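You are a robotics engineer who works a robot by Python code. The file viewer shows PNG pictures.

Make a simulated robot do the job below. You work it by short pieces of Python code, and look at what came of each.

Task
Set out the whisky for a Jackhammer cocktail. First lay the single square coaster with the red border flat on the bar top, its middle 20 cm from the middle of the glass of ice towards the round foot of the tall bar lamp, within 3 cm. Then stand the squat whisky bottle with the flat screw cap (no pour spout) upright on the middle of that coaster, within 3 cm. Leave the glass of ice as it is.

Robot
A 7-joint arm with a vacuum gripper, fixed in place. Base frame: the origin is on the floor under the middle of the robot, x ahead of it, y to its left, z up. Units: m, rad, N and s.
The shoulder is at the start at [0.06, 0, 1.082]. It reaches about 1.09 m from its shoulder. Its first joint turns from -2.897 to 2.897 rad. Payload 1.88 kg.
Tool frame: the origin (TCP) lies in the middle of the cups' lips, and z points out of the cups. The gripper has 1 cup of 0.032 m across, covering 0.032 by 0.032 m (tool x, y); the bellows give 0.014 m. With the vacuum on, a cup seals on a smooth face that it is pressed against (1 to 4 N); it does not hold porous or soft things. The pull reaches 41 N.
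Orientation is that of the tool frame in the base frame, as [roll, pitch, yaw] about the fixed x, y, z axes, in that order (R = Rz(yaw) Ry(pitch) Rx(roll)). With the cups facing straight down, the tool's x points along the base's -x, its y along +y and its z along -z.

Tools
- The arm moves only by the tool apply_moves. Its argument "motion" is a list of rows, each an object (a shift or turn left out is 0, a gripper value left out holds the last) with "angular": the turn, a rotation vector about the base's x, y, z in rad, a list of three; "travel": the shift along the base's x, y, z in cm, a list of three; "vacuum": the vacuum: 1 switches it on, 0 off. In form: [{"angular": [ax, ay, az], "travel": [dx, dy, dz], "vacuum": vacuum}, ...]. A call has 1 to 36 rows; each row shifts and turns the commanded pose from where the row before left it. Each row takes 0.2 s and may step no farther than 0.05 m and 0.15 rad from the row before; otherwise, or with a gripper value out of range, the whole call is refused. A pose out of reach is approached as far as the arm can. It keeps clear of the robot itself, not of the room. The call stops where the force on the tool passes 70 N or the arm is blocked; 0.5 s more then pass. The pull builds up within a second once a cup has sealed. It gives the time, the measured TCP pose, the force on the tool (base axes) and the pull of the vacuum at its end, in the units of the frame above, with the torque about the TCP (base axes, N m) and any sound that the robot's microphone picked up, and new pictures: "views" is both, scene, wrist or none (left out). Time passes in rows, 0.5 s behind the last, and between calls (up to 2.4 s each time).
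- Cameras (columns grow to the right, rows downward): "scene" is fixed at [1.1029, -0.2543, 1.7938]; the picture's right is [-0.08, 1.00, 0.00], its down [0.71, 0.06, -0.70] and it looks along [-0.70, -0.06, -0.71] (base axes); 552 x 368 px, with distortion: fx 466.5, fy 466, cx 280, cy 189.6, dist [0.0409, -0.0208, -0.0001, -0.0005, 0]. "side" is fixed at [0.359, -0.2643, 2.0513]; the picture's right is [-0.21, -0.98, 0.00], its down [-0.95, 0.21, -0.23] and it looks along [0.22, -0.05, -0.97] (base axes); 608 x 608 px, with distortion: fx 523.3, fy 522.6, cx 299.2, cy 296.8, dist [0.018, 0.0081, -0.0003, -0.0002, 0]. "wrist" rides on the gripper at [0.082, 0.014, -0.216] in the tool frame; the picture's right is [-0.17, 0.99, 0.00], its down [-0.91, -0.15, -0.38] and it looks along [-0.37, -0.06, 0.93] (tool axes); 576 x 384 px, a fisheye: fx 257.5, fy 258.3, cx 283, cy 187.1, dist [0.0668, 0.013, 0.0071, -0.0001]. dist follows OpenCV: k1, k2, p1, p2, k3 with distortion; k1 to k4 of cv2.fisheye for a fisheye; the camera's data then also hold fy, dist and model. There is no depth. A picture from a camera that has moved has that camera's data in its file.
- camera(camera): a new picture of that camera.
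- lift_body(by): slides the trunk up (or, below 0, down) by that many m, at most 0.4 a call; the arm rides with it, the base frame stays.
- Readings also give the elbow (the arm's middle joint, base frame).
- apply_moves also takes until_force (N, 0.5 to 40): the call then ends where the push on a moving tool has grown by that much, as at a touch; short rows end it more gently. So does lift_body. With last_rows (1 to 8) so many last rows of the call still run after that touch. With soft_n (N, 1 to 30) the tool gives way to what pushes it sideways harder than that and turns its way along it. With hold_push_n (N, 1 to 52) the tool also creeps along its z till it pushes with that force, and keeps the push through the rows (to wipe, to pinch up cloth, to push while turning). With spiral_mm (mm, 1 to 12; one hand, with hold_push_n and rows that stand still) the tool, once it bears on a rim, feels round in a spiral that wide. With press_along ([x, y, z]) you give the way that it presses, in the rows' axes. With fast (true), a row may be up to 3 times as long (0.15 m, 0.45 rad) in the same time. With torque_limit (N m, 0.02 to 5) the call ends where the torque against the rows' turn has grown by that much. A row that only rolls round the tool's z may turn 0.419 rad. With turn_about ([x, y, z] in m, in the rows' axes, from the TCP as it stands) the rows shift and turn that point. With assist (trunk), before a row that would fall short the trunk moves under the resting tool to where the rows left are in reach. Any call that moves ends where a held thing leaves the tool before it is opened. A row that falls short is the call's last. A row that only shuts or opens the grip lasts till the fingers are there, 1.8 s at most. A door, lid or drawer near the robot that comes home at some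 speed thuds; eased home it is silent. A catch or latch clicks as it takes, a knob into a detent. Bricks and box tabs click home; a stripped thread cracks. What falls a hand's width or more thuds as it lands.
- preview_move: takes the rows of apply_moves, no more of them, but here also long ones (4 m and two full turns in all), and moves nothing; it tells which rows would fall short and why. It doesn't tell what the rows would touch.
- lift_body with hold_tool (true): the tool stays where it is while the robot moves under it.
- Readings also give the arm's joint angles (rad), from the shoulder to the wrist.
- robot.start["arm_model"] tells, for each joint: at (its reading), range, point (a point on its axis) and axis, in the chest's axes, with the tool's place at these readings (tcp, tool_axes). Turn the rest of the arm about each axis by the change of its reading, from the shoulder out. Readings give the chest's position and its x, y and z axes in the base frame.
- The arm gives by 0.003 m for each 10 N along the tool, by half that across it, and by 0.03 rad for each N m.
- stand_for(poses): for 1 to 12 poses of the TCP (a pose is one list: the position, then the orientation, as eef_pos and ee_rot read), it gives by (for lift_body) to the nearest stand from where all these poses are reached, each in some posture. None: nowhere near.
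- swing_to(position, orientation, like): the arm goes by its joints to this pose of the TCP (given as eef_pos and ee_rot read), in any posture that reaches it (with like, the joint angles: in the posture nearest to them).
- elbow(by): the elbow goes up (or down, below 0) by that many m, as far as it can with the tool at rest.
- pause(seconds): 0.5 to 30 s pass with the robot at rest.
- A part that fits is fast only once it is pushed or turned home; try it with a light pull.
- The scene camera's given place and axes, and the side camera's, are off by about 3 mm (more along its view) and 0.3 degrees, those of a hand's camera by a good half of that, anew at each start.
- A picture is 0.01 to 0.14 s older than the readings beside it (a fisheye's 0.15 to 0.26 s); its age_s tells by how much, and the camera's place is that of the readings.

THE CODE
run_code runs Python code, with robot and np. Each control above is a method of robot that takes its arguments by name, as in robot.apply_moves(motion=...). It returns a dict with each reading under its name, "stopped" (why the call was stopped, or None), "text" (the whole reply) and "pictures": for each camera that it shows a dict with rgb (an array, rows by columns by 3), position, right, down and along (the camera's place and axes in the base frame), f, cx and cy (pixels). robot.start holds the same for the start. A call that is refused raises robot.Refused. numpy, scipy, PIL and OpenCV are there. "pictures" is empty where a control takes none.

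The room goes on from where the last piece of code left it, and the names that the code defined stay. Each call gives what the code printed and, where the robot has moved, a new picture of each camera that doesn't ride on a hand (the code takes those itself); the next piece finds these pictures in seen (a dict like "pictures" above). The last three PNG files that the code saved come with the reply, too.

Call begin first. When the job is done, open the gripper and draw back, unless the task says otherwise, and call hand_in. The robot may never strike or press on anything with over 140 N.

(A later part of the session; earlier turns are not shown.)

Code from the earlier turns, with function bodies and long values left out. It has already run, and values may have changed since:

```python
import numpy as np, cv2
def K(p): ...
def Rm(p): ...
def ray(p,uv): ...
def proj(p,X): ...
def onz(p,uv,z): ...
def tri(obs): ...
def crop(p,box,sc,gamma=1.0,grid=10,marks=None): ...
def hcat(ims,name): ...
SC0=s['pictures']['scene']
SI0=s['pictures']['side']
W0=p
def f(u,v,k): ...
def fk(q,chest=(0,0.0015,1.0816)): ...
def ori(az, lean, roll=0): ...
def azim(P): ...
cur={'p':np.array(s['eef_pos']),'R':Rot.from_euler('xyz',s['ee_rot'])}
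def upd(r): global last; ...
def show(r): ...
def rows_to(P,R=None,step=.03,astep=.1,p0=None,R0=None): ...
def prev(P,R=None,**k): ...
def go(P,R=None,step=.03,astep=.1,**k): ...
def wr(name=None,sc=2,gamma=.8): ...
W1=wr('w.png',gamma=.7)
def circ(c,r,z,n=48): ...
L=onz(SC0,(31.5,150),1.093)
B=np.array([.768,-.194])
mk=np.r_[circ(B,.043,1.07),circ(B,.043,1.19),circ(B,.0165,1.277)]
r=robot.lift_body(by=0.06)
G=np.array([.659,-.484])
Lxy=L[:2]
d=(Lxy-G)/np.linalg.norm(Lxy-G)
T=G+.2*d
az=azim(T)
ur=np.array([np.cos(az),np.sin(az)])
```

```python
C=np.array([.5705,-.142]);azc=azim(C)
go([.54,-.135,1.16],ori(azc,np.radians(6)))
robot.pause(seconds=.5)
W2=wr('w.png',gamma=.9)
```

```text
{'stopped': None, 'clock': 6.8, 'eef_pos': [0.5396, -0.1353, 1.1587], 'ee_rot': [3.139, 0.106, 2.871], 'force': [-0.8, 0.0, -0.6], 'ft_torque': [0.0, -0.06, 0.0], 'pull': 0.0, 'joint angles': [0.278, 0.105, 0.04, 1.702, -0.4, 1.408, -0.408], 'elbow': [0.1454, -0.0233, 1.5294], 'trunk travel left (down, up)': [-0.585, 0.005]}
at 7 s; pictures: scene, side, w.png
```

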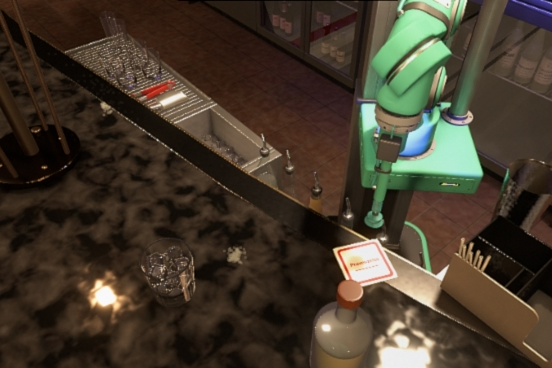

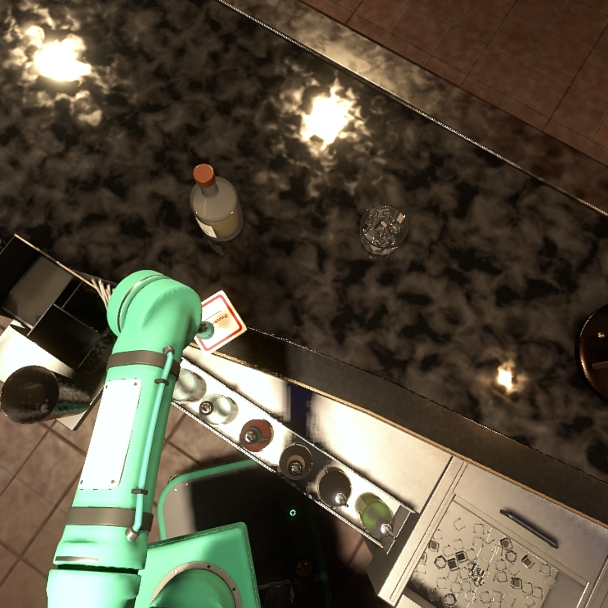

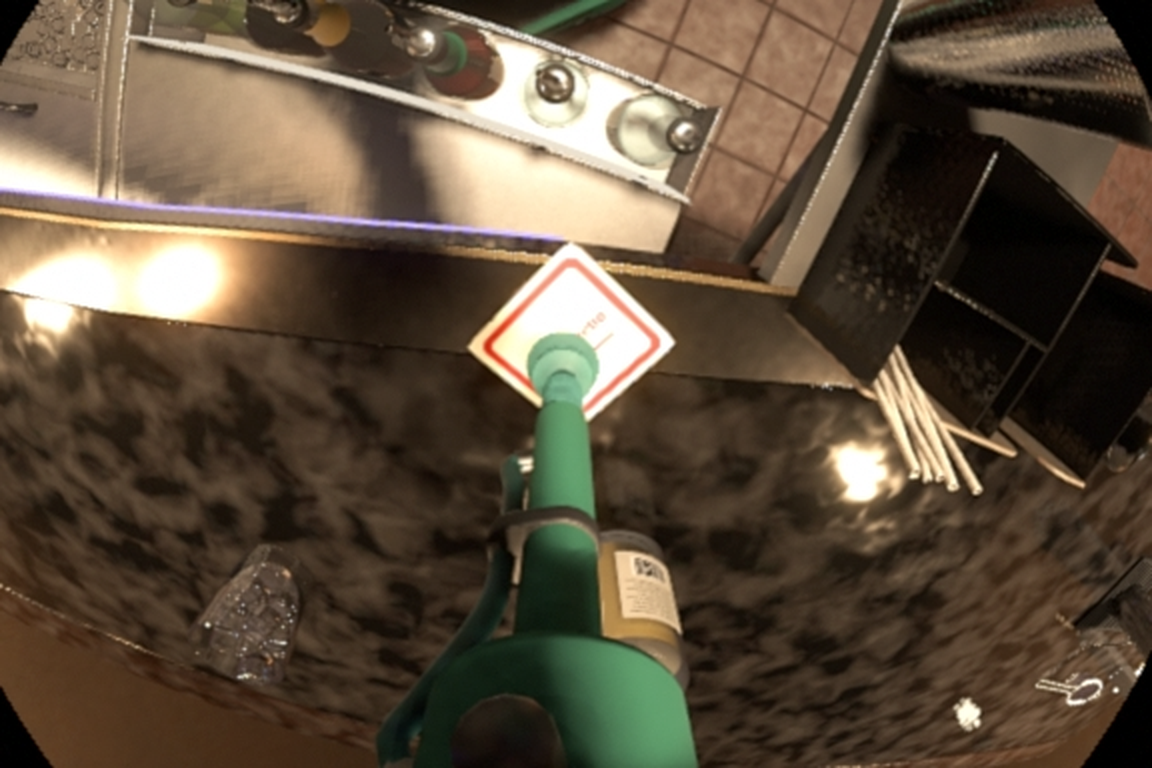

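```python
for u in [(468,346),(571,241),(677,343)]: print(onz(W2,f(*u,2),1.072))
uc=np.array([np.cos(azc),np.sin(azc)])
Pc=C-.02*uc
go([*Pc,1.095],ori(azc,np.radians(6)),step=.015)
r=go([*Pc,1.060],None,step=.002,until_force=2.5)
W3=wr('w.png',gamma=1)
```

```text
[ 0.5418373  -0.20313157  1.072     ]
[ 0.50961597 -0.11667551  1.072     ]
[ 0.59692832 -0.08291063  1.072     ]
{'stopped': None, 'clock': 9.3, 'eef_pos': [0.5523, -0.1374, 1.0963], 'ee_rot': [3.139, 0.106, 2.871], 'force': [0.5, 0.1, 0.3], 'ft_torque': [-0.01, 0.02, -0.01], 'pull': 0.1, 'joint angles': [0.274, 0.134, 0.11, 1.749, -0.335, 1.227, -0.344], 'elbow': [0.1687, -0.031, 1.5221], 'trunk travel left (down, up)': [-0.585, 0.005]}
{'stopped': "stopped in row 18: the force on the tool changed by as much as was asked; the commanded pose now lies on the row's line, as far along as the tool got", 'clock': 13.3, 'eef_pos': [0.5494, -0.1368, 1.0668], 'ee_rot': [3.139, 0.106, 2.871], 'force': [0.6, -1.1, 1.7], 'ft_torque': [0.03, 0.0, 0.0], 'pull': 0.1, 'joint angles': [0.276, 0.14, 0.145, 1.777, -0.309, 1.145, -0.318], 'elbow': [0.1776, -0.0329, 1.5179], 'trunk travel left (down, up)': [-0.585, 0.005]}
["stopped in row 18: the force on the tool changed by as much as was asked; the commanded pose now lies on the row's line, as far along as the tool got"]
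at 13 s; pictures: scene, side, w.png
```

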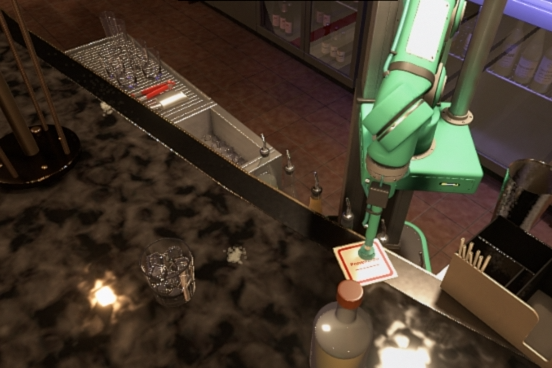

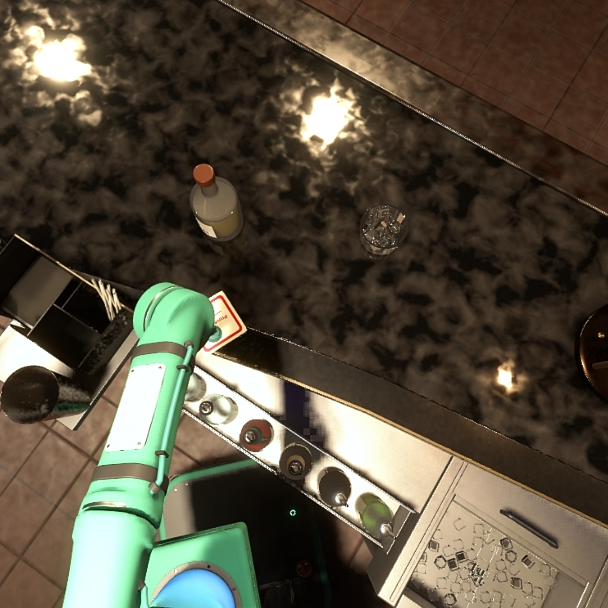

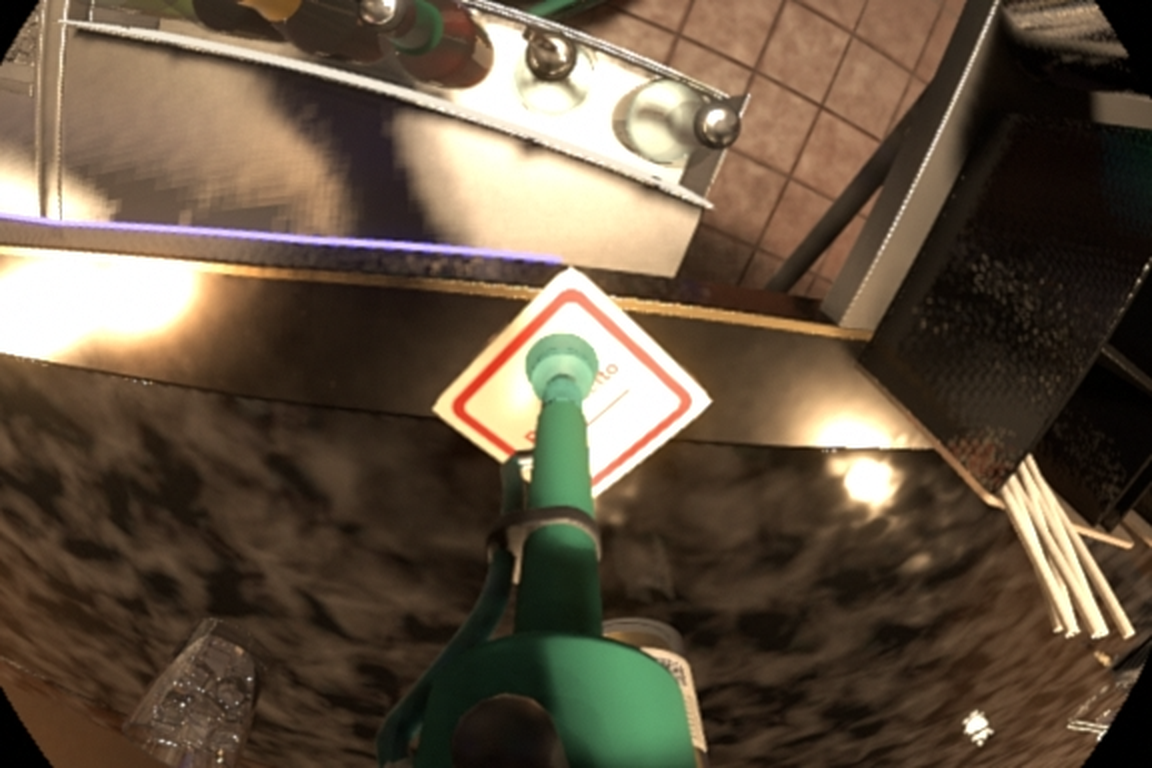

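```python
def vac(v,n=5):
    r=robot.apply_moves(motion=[{'vacuum':v}]+[{}]*n);upd(r);show(r);return r
r=vac(1)
W3=wr()
for u in [(432,408),(570,265),(712,401)]: print(onz(W3,f(*u,2),1.072))
```

```text
{'stopped': None, 'clock': 15.1, 'eef_pos': [0.5489, -0.1367, 1.0667], 'ee_rot': [3.139, 0.104, 2.871], 'force': [1.6, -0.8, 1.8], 'ft_torque': [0.02, 0.02, -0.03], 'pull': 0.1, 'joint angles': [0.276, 0.14, 0.145, 1.777, -0.309, 1.145, -0.318], 'elbow': [0.1776, -0.0329, 1.5179], 'trunk travel left (down, up)': [-0.585, 0.005]}
['mean force: [1.03, -0.21, 2.06]']
[ 0.54141971 -0.20259249  1.072     ]
[ 0.50795177 -0.11597783  1.072     ]
[ 0.59493605 -0.0824845   1.072     ]
at 15 s; pictures: scene, side
```

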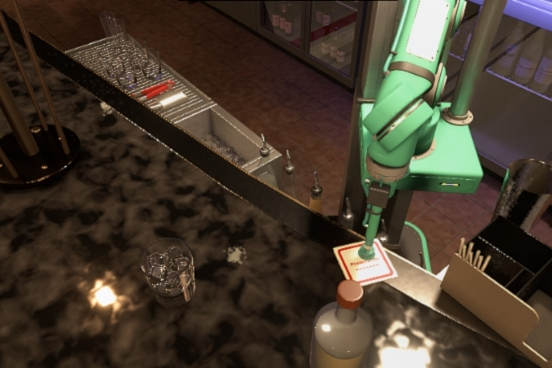

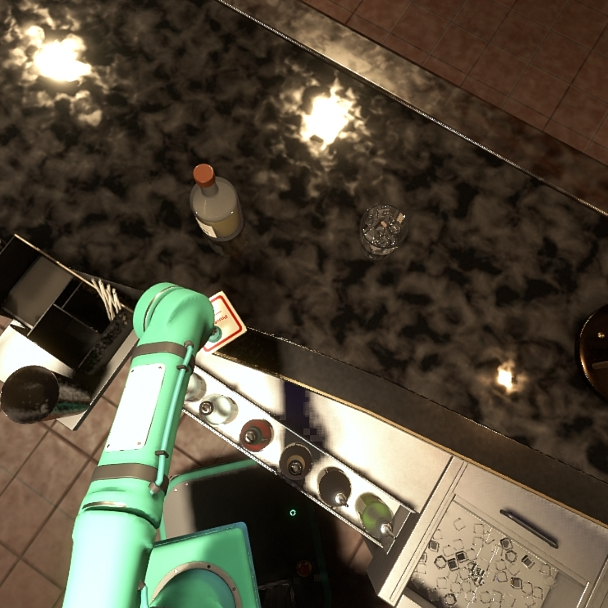

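```python
def rel(dv,n=1,hold=3,**k):
    rows=[{'travel':[float(x)*100/n for x in dv]} for _ in range(n)]+[{}]*hold
    r=robot.apply_moves(motion=rows,**k);upd(r);show(r);return r
for i in range(3):
    r=rel([0,0,-.0015],n=2,hold=4)
    if r['pull']>3 or r['force'][2]>6: break
```

```text
{'stopped': None, 'clock': 16.3, 'eef_pos': [0.5505, -0.1383, 1.0658], 'ee_rot': [3.139, 0.104, 2.871], 'force': [0.6, -0.7, 1.8], 'ft_torque': [0.02, 0.01, 0.01], 'pull': 0.0, 'joint angles': [0.276, 0.141, 0.145, 1.777, -0.307, 1.143, -0.318], 'elbow': [0.177, -0.037, 1.5157], 'trunk travel left (down, up)': [-0.585, 0.005]}
['mean force: [0.16, -0.44, 2.29]']
{'stopped': None, 'clock': 17.6, 'eef_pos': [0.5503, -0.1368, 1.0645], 'ee_rot': [3.139, 0.106, 2.869], 'force': [-0.2, -1.4, 2.9], 'ft_torque': [0.02, 0.03, 0.02], 'pull': 0.0, 'joint angles': [0.276, 0.141, 0.147, 1.778, -0.305, 1.138, -0.316], 'elbow': [0.1794, -0.0342, 1.517], 'trunk travel left (down, up)': [-0.585, 0.005]}
['mean force: [-0.39, -0.64, 2.97]']
{'stopped': None, 'clock': 18.9, 'eef_pos': [0.5519, -0.1377, 1.0623], 'ee_rot': [3.139, 0.106, 2.871], 'force': [1.4, -0.6, 3.9], 'ft_torque': [0.0, 0.06, 0.02], 'pull': 0.1, 'joint angles': [0.276, 0.141, 0.15, 1.78, -0.305, 1.133, -0.314], 'elbow': [0.1794, -0.0342, 1.517], 'trunk travel left (down, up)': [-0.585, 0.005]}
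['mean force: [1.67, -0.09, 3.7]']
at 19 s; pictures: scene, side
```

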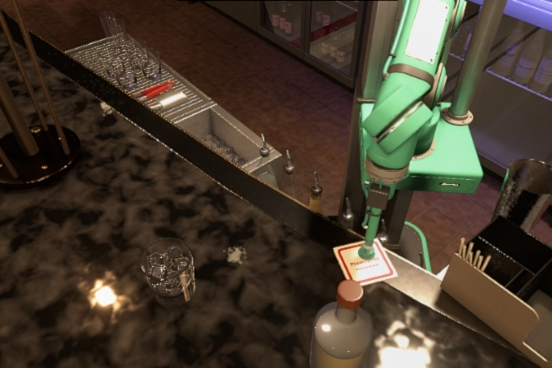

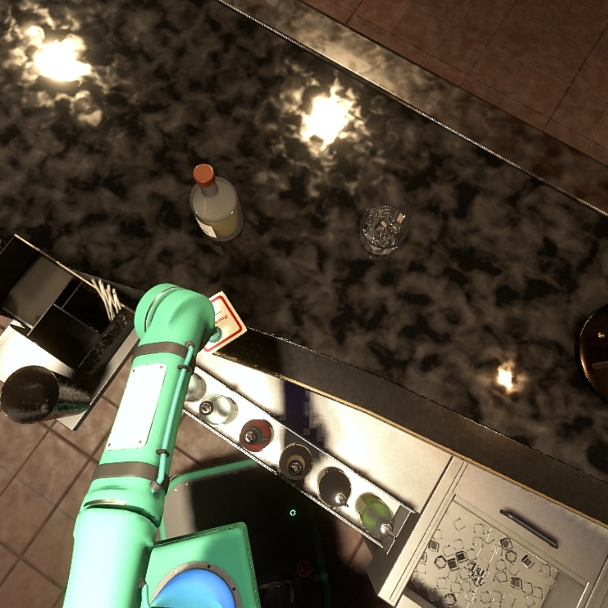

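```python
for i in range(2):
    r=rel([0,0,-.0015],n=2,hold=5,) 
    if r['pull']>3 or r['force'][2]>6: break
W3=wr();S=robot.camera(camera='scene')['pictures']['scene']
hcat([crop(W3,(210,120,365,260),4,1.3,grid=0),crop(S,(325,200,410,295),6,1,grid=0)],'a.png')
```

```text
{'stopped': None, 'clock': 20.4, 'eef_pos': [0.5514, -0.1371, 1.0622], 'ee_rot': [3.139, 0.106, 2.871], 'force': [1.0, -0.2, 5.1], 'ft_torque': [0.05, 0.07, 0.04], 'pull': 0.1, 'joint angles': [0.276, 0.141, 0.15, 1.782, -0.304, 1.129, -0.312], 'elbow': [0.1794, -0.0342, 1.517], 'trunk travel left (down, up)': [-0.585, 0.005]}
['mean force: [1.36, -0.61, 4.17]']
{'stopped': None, 'clock': 21.9, 'eef_pos': [0.5505, -0.1376, 1.0612], 'ee_rot': [3.139, 0.106, 2.871], 'force': [1.1, 0.0, 5.4], 'ft_torque': [-0.02, 0.02, -0.02], 'pull': 0.0, 'joint angles': [0.276, 0.141, 0.152, 1.782, -0.302, 1.126, -0.312], 'elbow': [0.1796, -0.036, 1.5172], 'trunk travel left (down, up)': [-0.585, 0.005]}
['mean force: [1.26, 0.03, 5.07]']
at 22 s; pictures: scene, side, a.png
```

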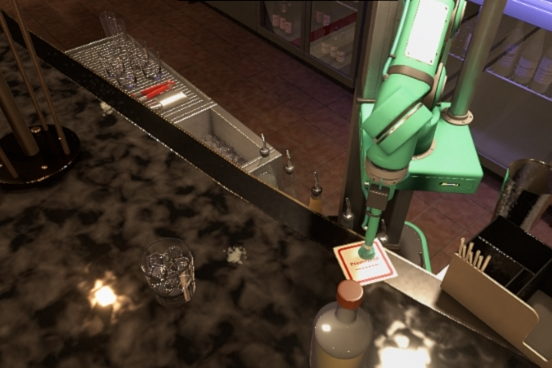

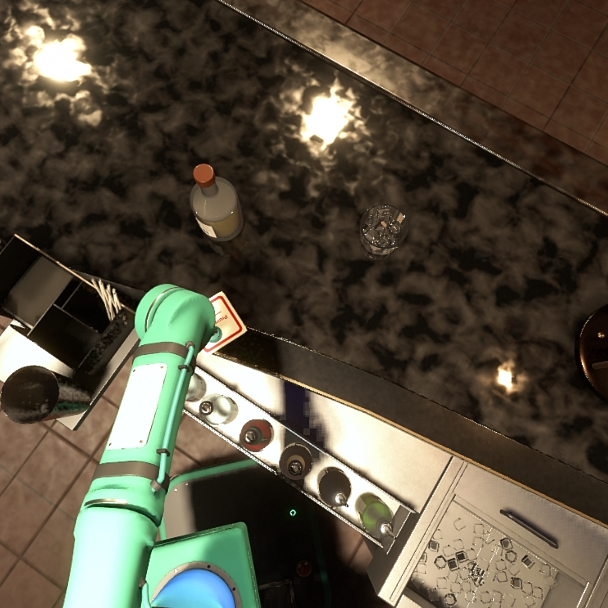

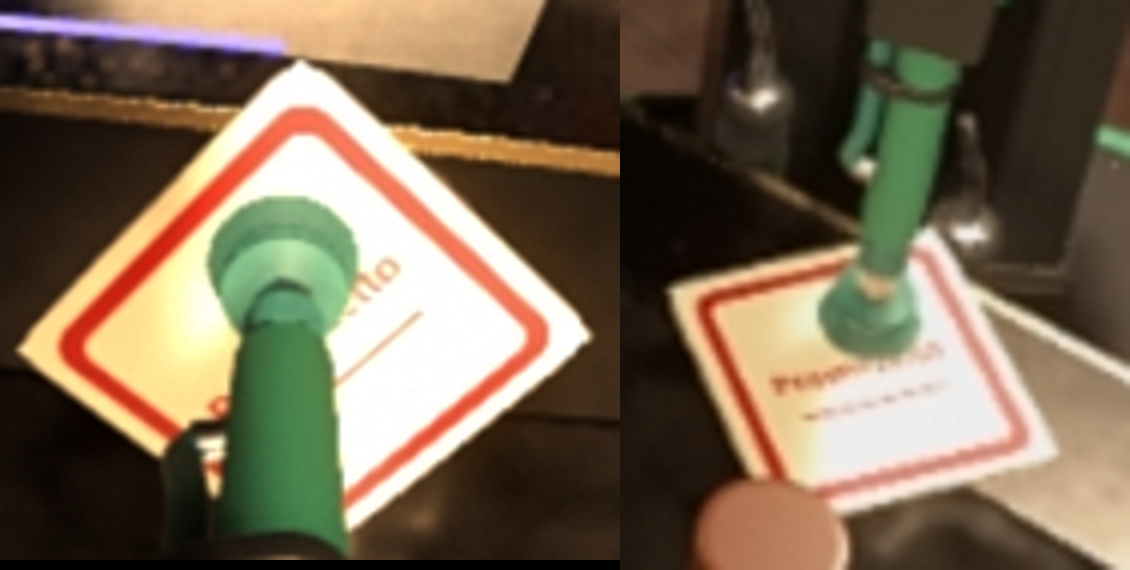

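```python
vac(0,1)
rel([0,0,.025],n=5,hold=0)
Pc=C-.012*uc
go([*Pc,1.082],ori(azc,0),step=.01,astep=.04)
vac(1,0)
r=go([*Pc,1.060],None,step=.002,until_force=3.5)
r=vac(1,6)
```

```text
{'stopped': None, 'clock': 23.0, 'eef_pos': [0.5505, -0.1376, 1.0612], 'ee_rot': [3.139, 0.106, 2.871], 'force': [0.8, 0.6, 5.2], 'ft_torque': [-0.01, 0.03, -0.02], 'pull': 0.0, 'joint angles': [0.276, 0.141, 0.152, 1.782, -0.302, 1.124, -0.312], 'elbow': [0.1796, -0.036, 1.5172], 'trunk travel left (down, up)': [-0.585, 0.005]}
['mean force: [0.78, -0.31, 4.89]']
{'stopped': None, 'clock': 24.3, 'eef_pos': [0.55, -0.1376, 1.0846], 'ee_rot': [3.139, 0.106, 2.871], 'force': [0.8, -0.2, 0.0], 'ft_torque': [0.03, 0.02, -0.01], 'pull': 0.0, 'joint angles': [0.276, 0.131, 0.129, 1.761, -0.323, 1.19, -0.333], 'elbow': [0.1695, -0.0264, 1.5203], 'trunk travel left (down, up)': [-0.585, 0.005]}
{'stopped': None, 'clock': 25.3, 'eef_pos': [0.5592, -0.1382, 1.0813], 'ee_rot': [-3.138, 0.0, 2.871], 'force': [-0.1, 0.2, -0.1], 'ft_torque': [-0.01, -0.01, 0.01], 'pull': 0.2, 'joint angles': [0.269, 0.244, 0.101, 1.646, -0.387, 1.358, -0.38], 'elbow': [0.2066, -0.0407, 1.5073], 'trunk travel left (down, up)': [-0.585, 0.005]}
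{'stopped': None, 'clock': 26.0, 'eef_pos': [0.5597, -0.1381, 1.0814], 'ee_rot': [-3.138, -0.002, 2.871], 'force': [0.4, -0.2, -0.1], 'ft_torque': [-0.02, 0.01, -0.01], 'pull': 0.0, 'joint angles': [0.269, 0.246, 0.101, 1.644, -0.389, 1.36, -0.38], 'elbow': [0.2033, -0.04, 1.5073], 'trunk travel left (down, up)': [-0.585, 0.005]}
['mean force: [0.08, -0.4, 0.08]']
{'stopped': "stopped in row 11: the force on the tool changed by as much as was asked; the commanded pose now lies on the row's line, as far along as the tool got", 'clock': 28.8, 'eef_pos': [0.5587, -0.1394, 1.0645], 'ee_rot': [-3.138, 0.0, 2.871], 'force': [0.4, -0.2, 1.8], 'ft_torque': [0.01, -0.01, -0.03], 'pull': 0.1, 'joint angles': [0.271, 0.248, 0.12, 1.66, -0.374, 1.312, -0.367], 'elbow': [0.2121, -0.0422, 1.5071], 'trunk travel left (down, up)': [-0.585, 0.005]}
["stopped in row 11: the force on the tool changed by as much as was asked; the commanded pose now lies on the row's line, as far along as the tool got"]
{'stopped': None, 'clock': 30.3, 'eef_pos': [0.5585, -0.1394, 1.0647], 'ee_rot': [-3.138, 0.0, 2.873], 'force': [0.7, -0.2, 2.1], 'ft_torque': [0.01, 0.04, 0.02], 'pull': 0.0, 'joint angles': [0.271, 0.246, 0.12, 1.66, -0.374, 1.314, -0.367], 'elbow': [0.2121, -0.0422, 1.5071], 'trunk travel left (down, up)': [-0.585, 0.005]}
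['mean force: [0.51, 0.09, 2.81]']
at 30 s; pictures: scene, side
```

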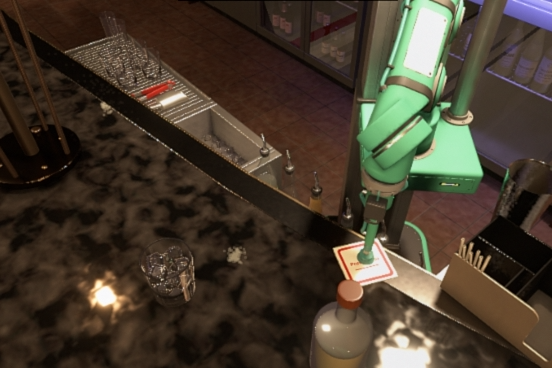

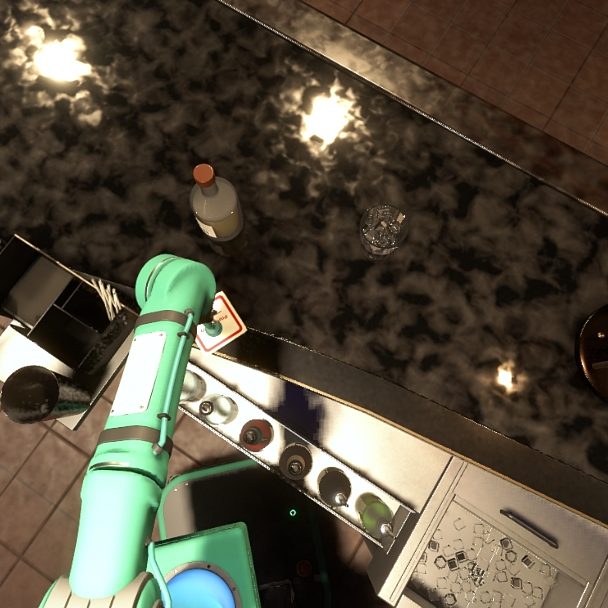

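```python
for i in range(4):
    r=robot.apply_moves(motion=[{'travel':[0,0,-.1],'vacuum':1}]*2+[{'vacuum':1}]*5);upd(r);show(r)
    if r['pull']>3 or r['force'][2]>6: break
```

```text
{'stopped': None, 'clock': 31.8, 'eef_pos': [0.5577, -0.1392, 1.0646], 'ee_rot': [-3.138, 0.0, 2.873], 'force': [0.7, 0.2, 3.1], 'ft_torque': [0.03, 0.03, 0.0], 'pull': 0.1, 'joint angles': [0.271, 0.248, 0.122, 1.662, -0.372, 1.309, -0.365], 'elbow': [0.2121, -0.0422, 1.5071], 'trunk travel left (down, up)': [-0.585, 0.005]}
['mean force: [0.47, -0.13, 2.96]']
{'stopped': None, 'clock': 33.3, 'eef_pos': [0.5572, -0.14, 1.0635], 'ee_rot': [-3.139, 0.0, 2.873], 'force': [0.6, 0.0, 4.5], 'ft_torque': [0.01, 0.02, 0.02], 'pull': 0.1, 'joint angles': [0.271, 0.248, 0.124, 1.663, -0.37, 1.306, -0.365], 'elbow': [0.2121, -0.0422, 1.5071], 'trunk travel left (down, up)': [-0.585, 0.005]}
['mean force: [0.4, -0.04, 3.55]']
{'stopped': None, 'clock': 34.8, 'eef_pos': [0.5597, -0.139, 1.0615], 'ee_rot': [-3.139, 0.0, 2.871], 'force': [0.6, -0.8, 4.9], 'ft_torque': [0.02, 0.02, 0.02], 'pull': 0.1, 'joint angles': [0.271, 0.248, 0.126, 1.665, -0.368, 1.3, -0.363], 'elbow': [0.2126, -0.0421, 1.5064], 'trunk travel left (down, up)': [-0.585, 0.005]}
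['mean force: [0.75, -0.33, 4.4]']
{'stopped': None, 'clock': 36.3, 'eef_pos': [0.5585, -0.1392, 1.0588], 'ee_rot': [-3.139, 0.002, 2.871], 'force': [-1.1, -0.7, 6.1], 'ft_torque': [0.0, 0.02, 0.04], 'pull': 0.0, 'joint angles': [0.271, 0.248, 0.127, 1.665, -0.365, 1.295, -0.361], 'elbow': [0.2097, -0.0448, 1.5027], 'trunk travel left (down, up)': [-0.585, 0.005]}
['mean force: [0.3, -0.38, 5.05]']
at 36 s; pictures: scene, side
```

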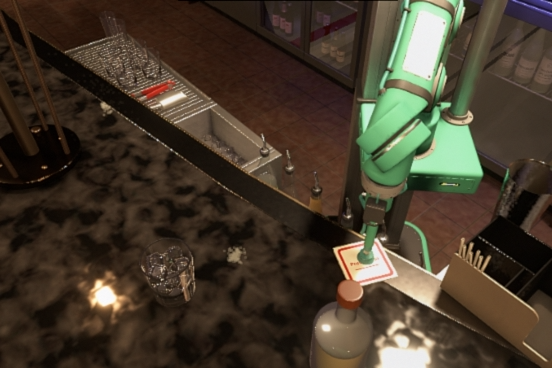

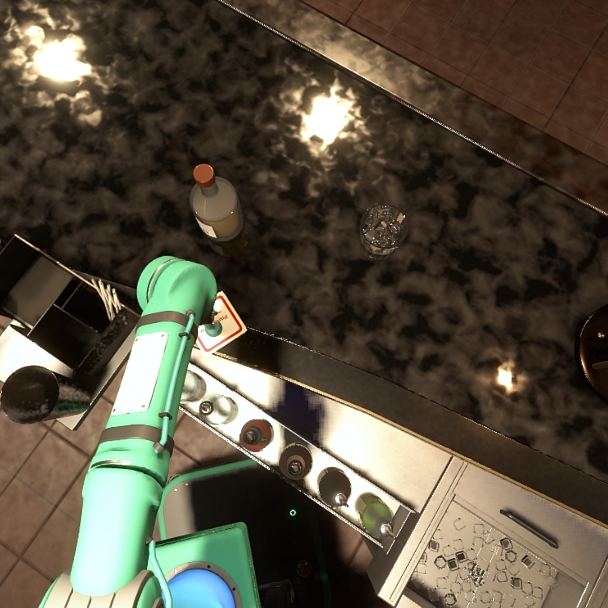

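```python
r=robot.pause(seconds=2);upd(r);show(r)
rel([0,0,.012],n=6,hold=3)
rel([0,0,.015],n=5,hold=3)
W3=wr();S=robot.camera(camera='scene')['pictures']['scene']
hcat([crop(W3,(210,110,365,260),4,1.3,grid=0),crop(S,(325,200,410,295),6,1,grid=0)],'a.png')
```

```text
{'stopped': None, 'clock': 38.3, 'eef_pos': [0.5585, -0.1391, 1.0588], 'ee_rot': [-3.139, 0.002, 2.871], 'force': [-0.7, 0.2, 4.8], 'ft_torque': [-0.01, 0.03, 0.03], 'pull': 0.0, 'joint angles': [0.271, 0.248, 0.127, 1.667, -0.365, 1.295, -0.361], 'elbow': [0.2097, -0.0448, 1.5027], 'trunk travel left (down, up)': [-0.585, 0.005]}
['mean force: [-0.13, -0.31, 5.26]']
{'stopped': None, 'clock': 40.2, 'eef_pos': [0.5575, -0.1404, 1.069], 'ee_rot': [-3.138, 0.0, 2.871], 'force': [-0.7, -0.3, 1.6], 'ft_torque': [-0.02, -0.06, -0.03], 'pull': 0.1, 'joint angles': [0.272, 0.244, 0.117, 1.656, -0.377, 1.325, -0.372], 'elbow': [0.2087, -0.0407, 1.5042], 'trunk travel left (down, up)': [-0.585, 0.005]}
['mean force: [-0.29, -0.02, 0.99]']
{'stopped': None, 'clock': 41.9, 'eef_pos': [0.5577, -0.1385, 1.0828], 'ee_rot': [-3.138, 0.0, 2.871], 'force': [0.4, -0.6, 1.4], 'ft_torque': [-0.02, -0.03, 0.03], 'pull': 0.2, 'joint angles': [0.271, 0.239, 0.103, 1.641, -0.393, 1.368, -0.387], 'elbow': [0.2031, -0.0411, 1.5076], 'trunk travel left (down, up)': [-0.585, 0.005]}
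['mean force: [0.25, -0.24, 0.08]']
at 42 s; pictures: scene, side, a.png
```

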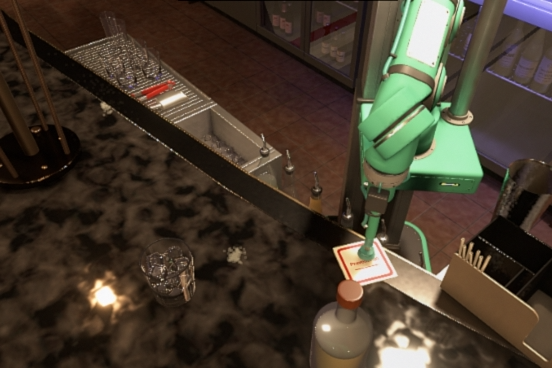

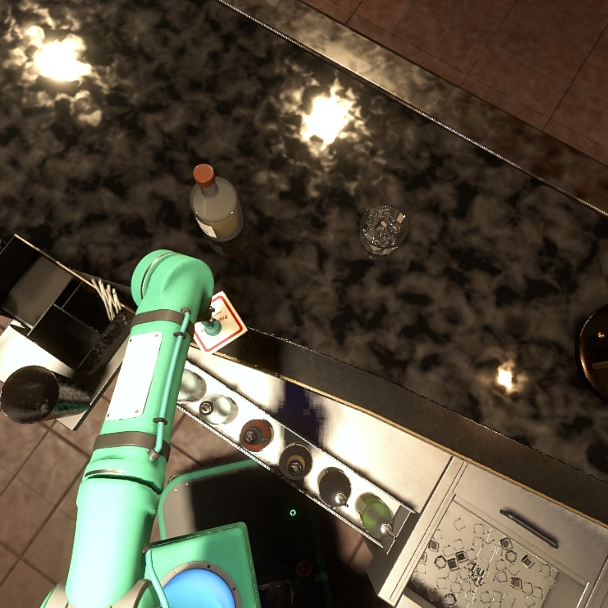

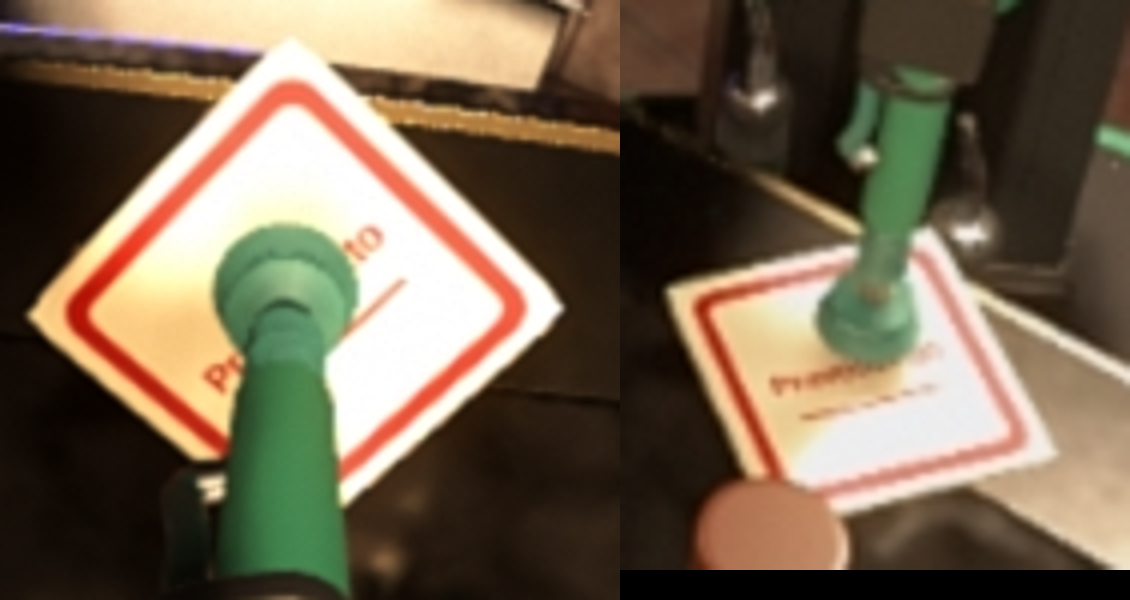

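```python
vac(0,0)
for nm,us in [('outer',[(495,657),(700,735),(900,838),(1216,1000)]),('inner',[(430,710),(700,812),(900,912),(1216,1050)])]:
    print(nm,[onz(SI0,f(*u,2),1.068).round(3).tolist() for u in us])
def probe(xy,z0=1.085):
    go([cur['p'][0],cur['p'][1],1.10],None)
    go([*xy,1.10],ori(azim(xy),0))
    go([*xy,z0],None,step=.01)
    go([*xy,1.045],None,step=.002,until_force=3.5)
    r=robot.pause(seconds=1.5);upd(r);show(r)
    return r
r=probe([.60,-.27])
r=vac(1,6)
r=vac(0,4)
```

```text
{'stopped': None, 'clock': 43.0, 'eef_pos': [0.5592, -0.1397, 1.0838], 'ee_rot': [-3.138, 0.0, 2.871], 'force': [1.0, 0.8, 0.2], 'ft_torque': [0.01, 0.0, 0.01], 'pull': 0.0, 'joint angles': [0.271, 0.241, 0.103, 1.641, -0.393, 1.367, -0.386], 'elbow': [0.2072, -0.0376, 1.5091], 'trunk travel left (down, up)': [-0.585, 0.005]}
['mean force: [-0.12, -0.09, -0.13]']
outer [[0.544, -0.203, 1.068], [0.431, -0.377, 1.068], [0.301, -0.533, 1.068], [0.111, -0.764, 1.068]]
inner [[0.507, -0.134, 1.068], [0.362, -0.36, 1.068], [0.239, -0.515, 1.068], [0.073, -0.75, 1.068]]
{'stopped': None, 'clock': 43.6, 'eef_pos': [0.559, -0.1393, 1.1011], 'ee_rot': [-3.138, 0.0, 2.871], 'force': [0.0, -0.5, -0.1], 'ft_torque': [0.0, 0.03, -0.01], 'pull': 0.1, 'joint angles': [0.271, 0.236, 0.087, 1.623, -0.408, 1.414, -0.403], 'elbow': [0.2005, -0.0393, 1.5083], 'trunk travel left (down, up)': [-0.585, 0.005]}
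{'stopped': None, 'clock': 45.1, 'eef_pos': [0.5988, -0.271, 1.0994], 'ee_rot': [-3.138, -0.002, 2.672], 'force': [0.0, 0.1, 0.4], 'ft_torque': [0.0, -0.02, -0.02], 'pull': 0.1, 'joint angles': [0.464, 0.48, 0.037, 1.326, -0.457, 1.546, -0.449], 'elbow': [0.262, -0.102, 1.4694], 'trunk travel left (down, up)': [-0.585, 0.005]}
{'stopped': None, 'clock': 46.0, 'eef_pos': [0.6002, -0.2697, 1.0843], 'ee_rot': [-3.137, -0.002, 2.672], 'force': [1.0, -0.4, 0.3], 'ft_torque': [0.01, -0.03, -0.02], 'pull': 0.0, 'joint angles': [0.461, 0.482, 0.052, 1.34, -0.443, 1.504, -0.429], 'elbow': [0.2654, -0.0997, 1.467], 'trunk travel left (down, up)': [-0.585, 0.005]}
{'stopped': "stopped in row 14: the force on the tool changed by as much as was asked; the commanded pose now lies on the row's line, as far along as the tool got", 'clock': 49.2, 'eef_pos': [0.6007, -0.27, 1.0629], 'ee_rot': [-3.137, 0.0, 2.672], 'force': [0.5, 0.9, 2.9], 'ft_torque': [-0.04, 0.03, 0.0], 'pull': 0.1, 'joint angles': [0.461, 0.483, 0.077, 1.361, -0.421, 1.445, -0.403], 'elbow': [0.2645, -0.1003, 1.4659], 'trunk travel left (down, up)': [-0.585, 0.005]}
["stopped in row 14: the force on the tool changed by as much as was asked; the commanded pose now lies on the row's line, as far along as the tool got"]
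{'stopped': None, 'clock': 50.7, 'eef_pos': [0.6007, -0.27, 1.0629], 'ee_rot': [-3.137, 0.0, 2.672], 'force': [1.1, 0.9, 2.3], 'ft_torque': [0.0, -0.01, -0.02], 'pull': 0.0, 'joint angles': [0.461, 0.483, 0.077, 1.361, -0.421, 1.445, -0.403], 'elbow': [0.2645, -0.1003, 1.4659], 'trunk travel left (down, up)': [-0.585, 0.005]}
['mean force: [0.87, 0.8, 3.04]']
{'stopped': None, 'clock': 52.6, 'eef_pos': [0.6007, -0.27, 1.0633], 'ee_rot': [-3.135, 0.0, 2.672], 'force': [4.6, -0.5, 1.5], 'ft_torque': [0.03, 0.06, -0.03], 'pull': 40.9, 'joint angles': [0.459, 0.487, 0.077, 1.358, -0.422, 1.447, -0.403], 'elbow': [0.2667, -0.1048, 1.4648], 'trunk travel left (down, up)': [-0.585, 0.005]}
['mean force: [3.82, -0.39, 1.36]']
{'stopped': None, 'clock': 54.2, 'eef_pos': [0.6006, -0.2698, 1.0634], 'ee_rot': [3.14, -0.006, 2.672], 'force': [1.0, 1.1, 3.0], 'ft_torque': [-0.02, 0.01, 0.05], 'pull': 0.1, 'joint angles': [0.463, 0.487, 0.075, 1.358, -0.419, 1.454, -0.412], 'elbow': [0.2667, -0.1048, 1.4648], 'trunk travel left (down, up)': [-0.585, 0.005]}
['mean force: [1.91, 0.67, 2.4]']
at 54 s; pictures: scene, side
```

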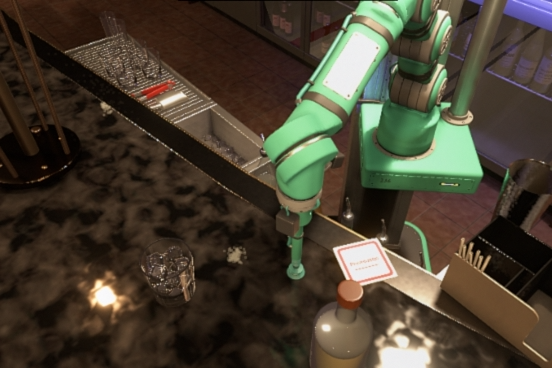

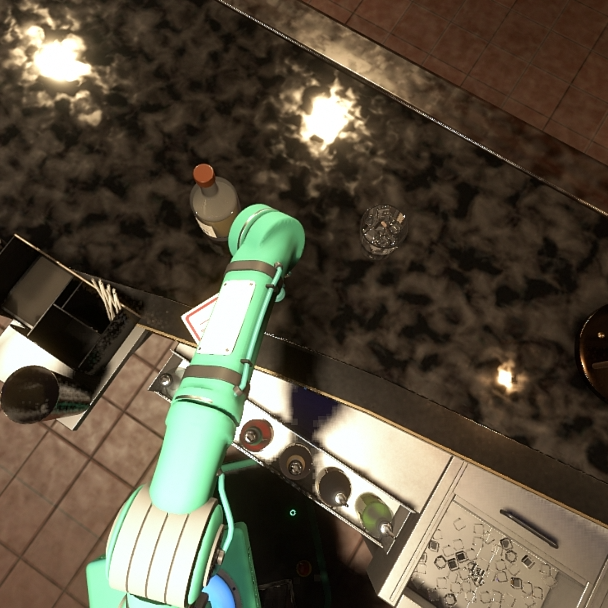

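```python
r=probe([.473,-.252])
rel([0,0,.04],n=4,hold=0)
```

```text
{'stopped': None, 'clock': 55.1, 'eef_pos': [0.5994, -0.2702, 1.1008], 'ee_rot': [3.139, -0.006, 2.672], 'force': [0.2, -0.9, 0.2], 'ft_torque': [0.0, 0.02, 0.0], 'pull': 0.0, 'joint angles': [0.464, 0.483, 0.04, 1.316, -0.457, 1.557, -0.452], 'elbow': [0.2602, -0.0986, 1.4697], 'trunk travel left (down, up)': [-0.585, 0.005]}
{'stopped': None, 'clock': 56.5, 'eef_pos': [0.473, -0.2519, 1.0978], 'ee_rot': [-3.134, 0.006, 2.6], 'force': [0.1, -0.3, -0.2], 'ft_torque': [-0.01, 0.02, -0.02], 'pull': 0.0, 'joint angles': [0.541, 0.126, 0.138, 1.714, -0.396, 1.367, -0.384], 'elbow': [0.1607, -0.0584, 1.5178], 'trunk travel left (down, up)': [-0.585, 0.005]}
{'stopped': None, 'clock': 57.2, 'eef_pos': [0.4745, -0.2515, 1.086], 'ee_rot': [-3.132, 0.002, 2.601], 'force': [0.4, 0.5, -0.8], 'ft_torque': [0.01, 0.0, 0.02], 'pull': 0.1, 'joint angles': [0.541, 0.134, 0.152, 1.719, -0.387, 1.339, -0.374], 'elbow': [0.1632, -0.0644, 1.517], 'trunk travel left (down, up)': [-0.585, 0.005]}
{'stopped': "stopped in row 14: the force on the tool changed by as much as was asked; the commanded pose now lies on the row's line, as far along as the tool got", 'clock': 60.5, 'eef_pos': [0.4722, -0.2514, 1.0637], 'ee_rot': [-3.133, 0.004, 2.601], 'force': [-0.5, -0.5, 3.0], 'ft_torque': [0.04, -0.07, 0.01], 'pull': 0.0, 'joint angles': [0.541, 0.138, 0.18, 1.744, -0.363, 1.271, -0.349], 'elbow': [0.1689, -0.0647, 1.5154], 'trunk travel left (down, up)': [-0.585, 0.005]}
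["stopped in row 14: the force on the tool changed by as much as was asked; the commanded pose now lies on the row's line, as far along as the tool got"]
{'stopped': None, 'clock': 62.0, 'eef_pos': [0.4722, -0.2514, 1.0637], 'ee_rot': [-3.133, 0.004, 2.601], 'force': [-0.1, -1.1, 2.9], 'ft_torque': [-0.01, 0.0, 0.03], 'pull': 0.1, 'joint angles': [0.543, 0.136, 0.18, 1.744, -0.363, 1.271, -0.349], 'elbow': [0.1689, -0.0647, 1.5154], 'trunk travel left (down, up)': [-0.585, 0.005]}
['mean force: [-0.39, -0.12, 2.56]']
{'stopped': None, 'clock': 63.2, 'eef_pos': [0.4743, -0.2508, 1.1021], 'ee_rot': [-3.129, 0.003, 2.601], 'force': [-0.2, -0.5, 0.9], 'ft_torque': [0.0, 0.01, 0.02], 'pull': 0.1, 'joint angles': [0.541, 0.124, 0.138, 1.703, -0.405, 1.388, -0.391], 'elbow': [0.1574, -0.059, 1.5193], 'trunk travel left (down, up)': [-0.585, 0.005]}
at 63 s; pictures: scene, side
```

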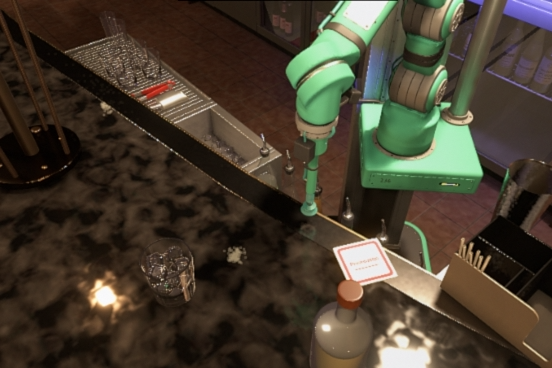

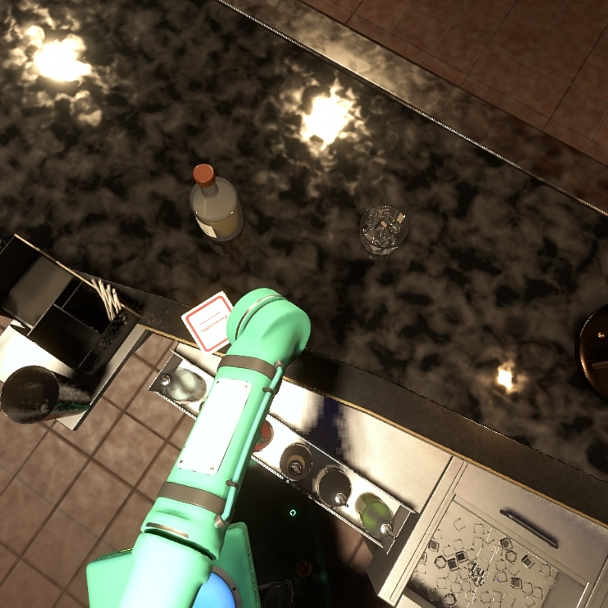

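```python
C=np.array([.569,-.1425])
Rs=ori(azim(C),0)
go([*C,1.10],Rs)
go([*C,1.08],Rs,step=.01)
go([*C,1.0615],None,step=.003)
Wa=wr()
r=rel([.018,-.024,0],n=10,hold=3)
Wb=wr()
hcat([crop(Wa,(200,100,375,270),4,1.3,grid=0),crop(Wb,(200,100,375,270),4,1.3,grid=0)],'a.png')
```

```text
{'stopped': None, 'clock': 64.8, 'eef_pos': [0.5671, -0.1428, 1.1005], 'ee_rot': [3.133, 0.002, 2.863], 'force': [-0.6, -0.8, 0.3], 'ft_torque': [0.04, 0.01, 0.01], 'pull': 0.1, 'joint angles': [0.281, 0.239, 0.124, 1.569, -0.4, 1.429, -0.415], 'elbow': [0.2081, -0.0426, 1.5079], 'trunk travel left (down, up)': [-0.585, 0.005]}
{'stopped': None, 'clock': 65.9, 'eef_pos': [0.5712, -0.1424, 1.0786], 'ee_rot': [-3.14, -0.003, 2.874], 'force': [0.3, -0.4, -0.9], 'ft_torque': [0.01, -0.03, 0.0], 'pull': 0.1, 'joint angles': [0.272, 0.253, 0.145, 1.578, -0.394, 1.381, -0.394], 'elbow': [0.2172, -0.0417, 1.4997], 'trunk travel left (down, up)': [-0.585, 0.005]}
{'stopped': None, 'clock': 67.4, 'eef_pos': [0.5677, -0.142, 1.0651], 'ee_rot': [-3.14, -0.001, 2.872], 'force': [1.0, 0.4, 3.2], 'ft_torque': [0.0, 0.05, 0.01], 'pull': 0.0, 'joint angles': [0.274, 0.248, 0.164, 1.6, -0.377, 1.332, -0.377], 'elbow': [0.2171, -0.0435, 1.5006], 'trunk travel left (down, up)': [-0.585, 0.005]}
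{'stopped': None, 'clock': 70.1, 'eef_pos': [0.5844, -0.1663, 1.0645], 'ee_rot': [-3.14, -0.003, 2.872], 'force': [-0.9, 1.3, 3.3], 'ft_torque': [-0.07, 0.0, 0.0], 'pull': 0.1, 'joint angles': [0.307, 0.314, 0.148, 1.525, -0.387, 1.365, -0.421], 'elbow': [0.2364, -0.0576, 1.4918], 'trunk travel left (down, up)': [-0.585, 0.005]}
['mean force: [-0.61, 1.04, 3.42]']
at 70 s; pictures: scene, side, a.png
```

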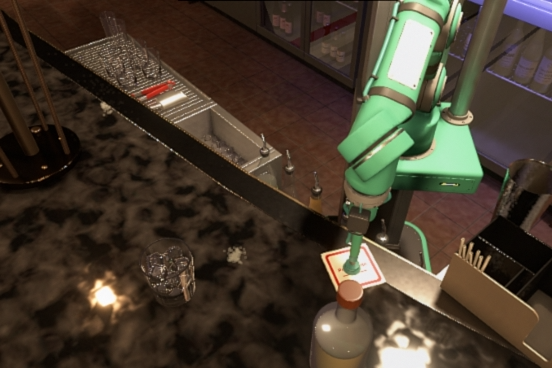

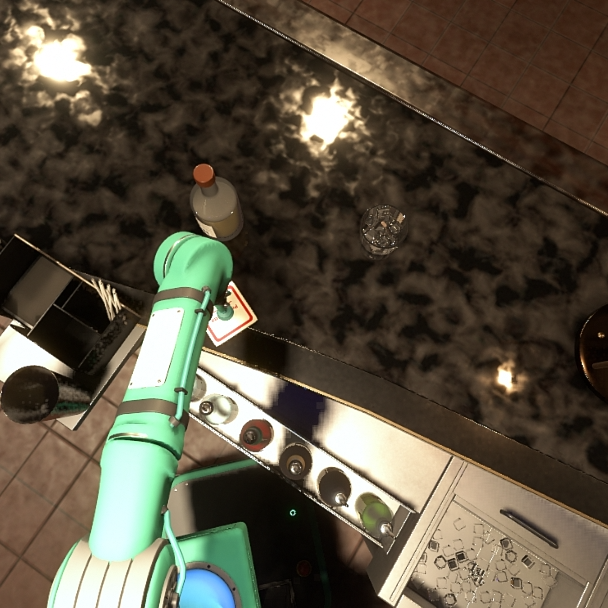

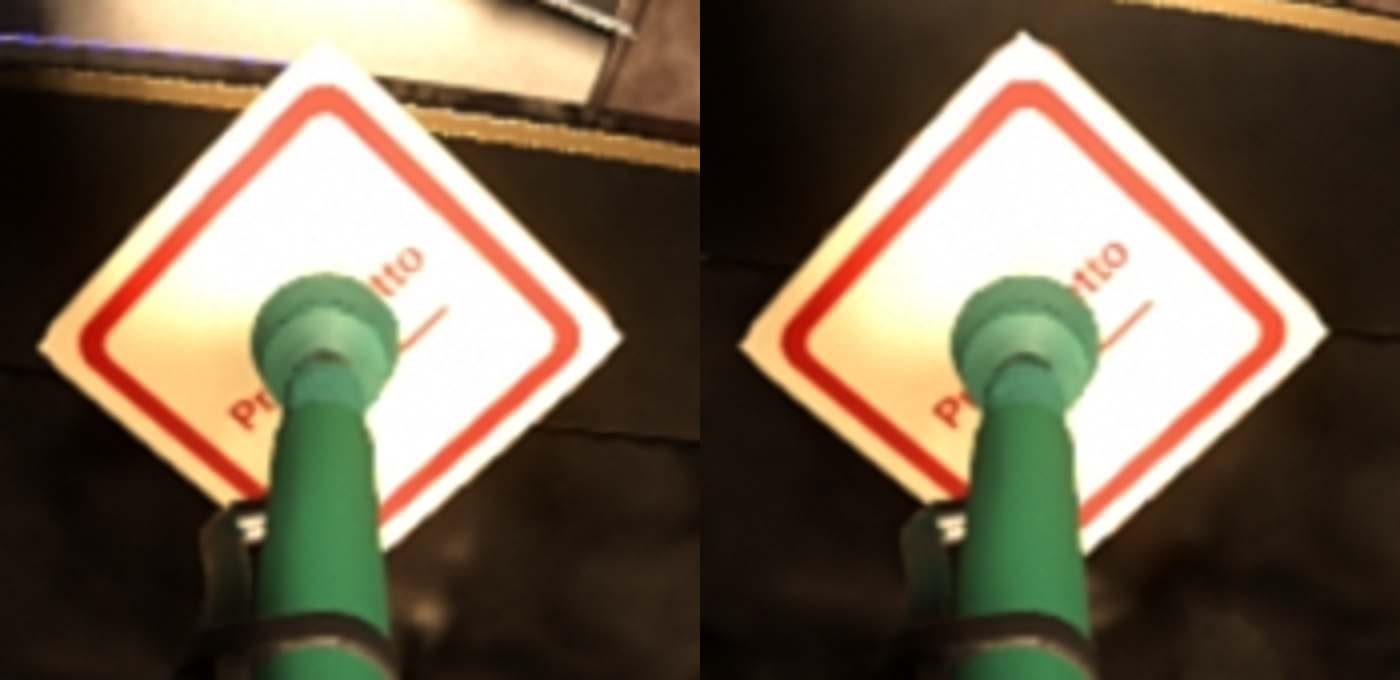

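```python
zs=1.0635
go([.58,-.26,zs],ori(np.radians(-22),0),step=.007)
go([.505,-.42,zs],ori(np.radians(-40),0),step=.007)
Wb=wr('w.png',gamma=.9)
```

```text
{'stopped': None, 'clock': 73.3, 'eef_pos': [0.5816, -0.2604, 1.0641], 'ee_rot': [3.14, 0.005, 2.755], 'force': [-0.8, 1.3, 3.5], 'ft_torque': [-0.05, -0.02, -0.03], 'pull': 0.0, 'joint angles': [0.464, 0.396, 0.131, 1.424, -0.396, 1.4, -0.478], 'elbow': [0.2472, -0.0917, 1.4765], 'trunk travel left (down, up)': [-0.585, 0.005]}
{'stopped': None, 'clock': 78.9, 'eef_pos': [0.5047, -0.4199, 1.0633], 'ee_rot': [-3.138, -0.004, 2.445], 'force': [1.0, 1.2, 3.8], 'ft_torque': [-0.06, 0.01, -0.02], 'pull': 0.1, 'joint angles': [0.754, 0.49, 0.11, 1.306, -0.428, 1.47, -0.482], 'elbow': [0.2319, -0.1632, 1.4581], 'trunk travel left (down, up)': [-0.585, 0.005]}
at 79 s; pictures: scene, side, w.png
```

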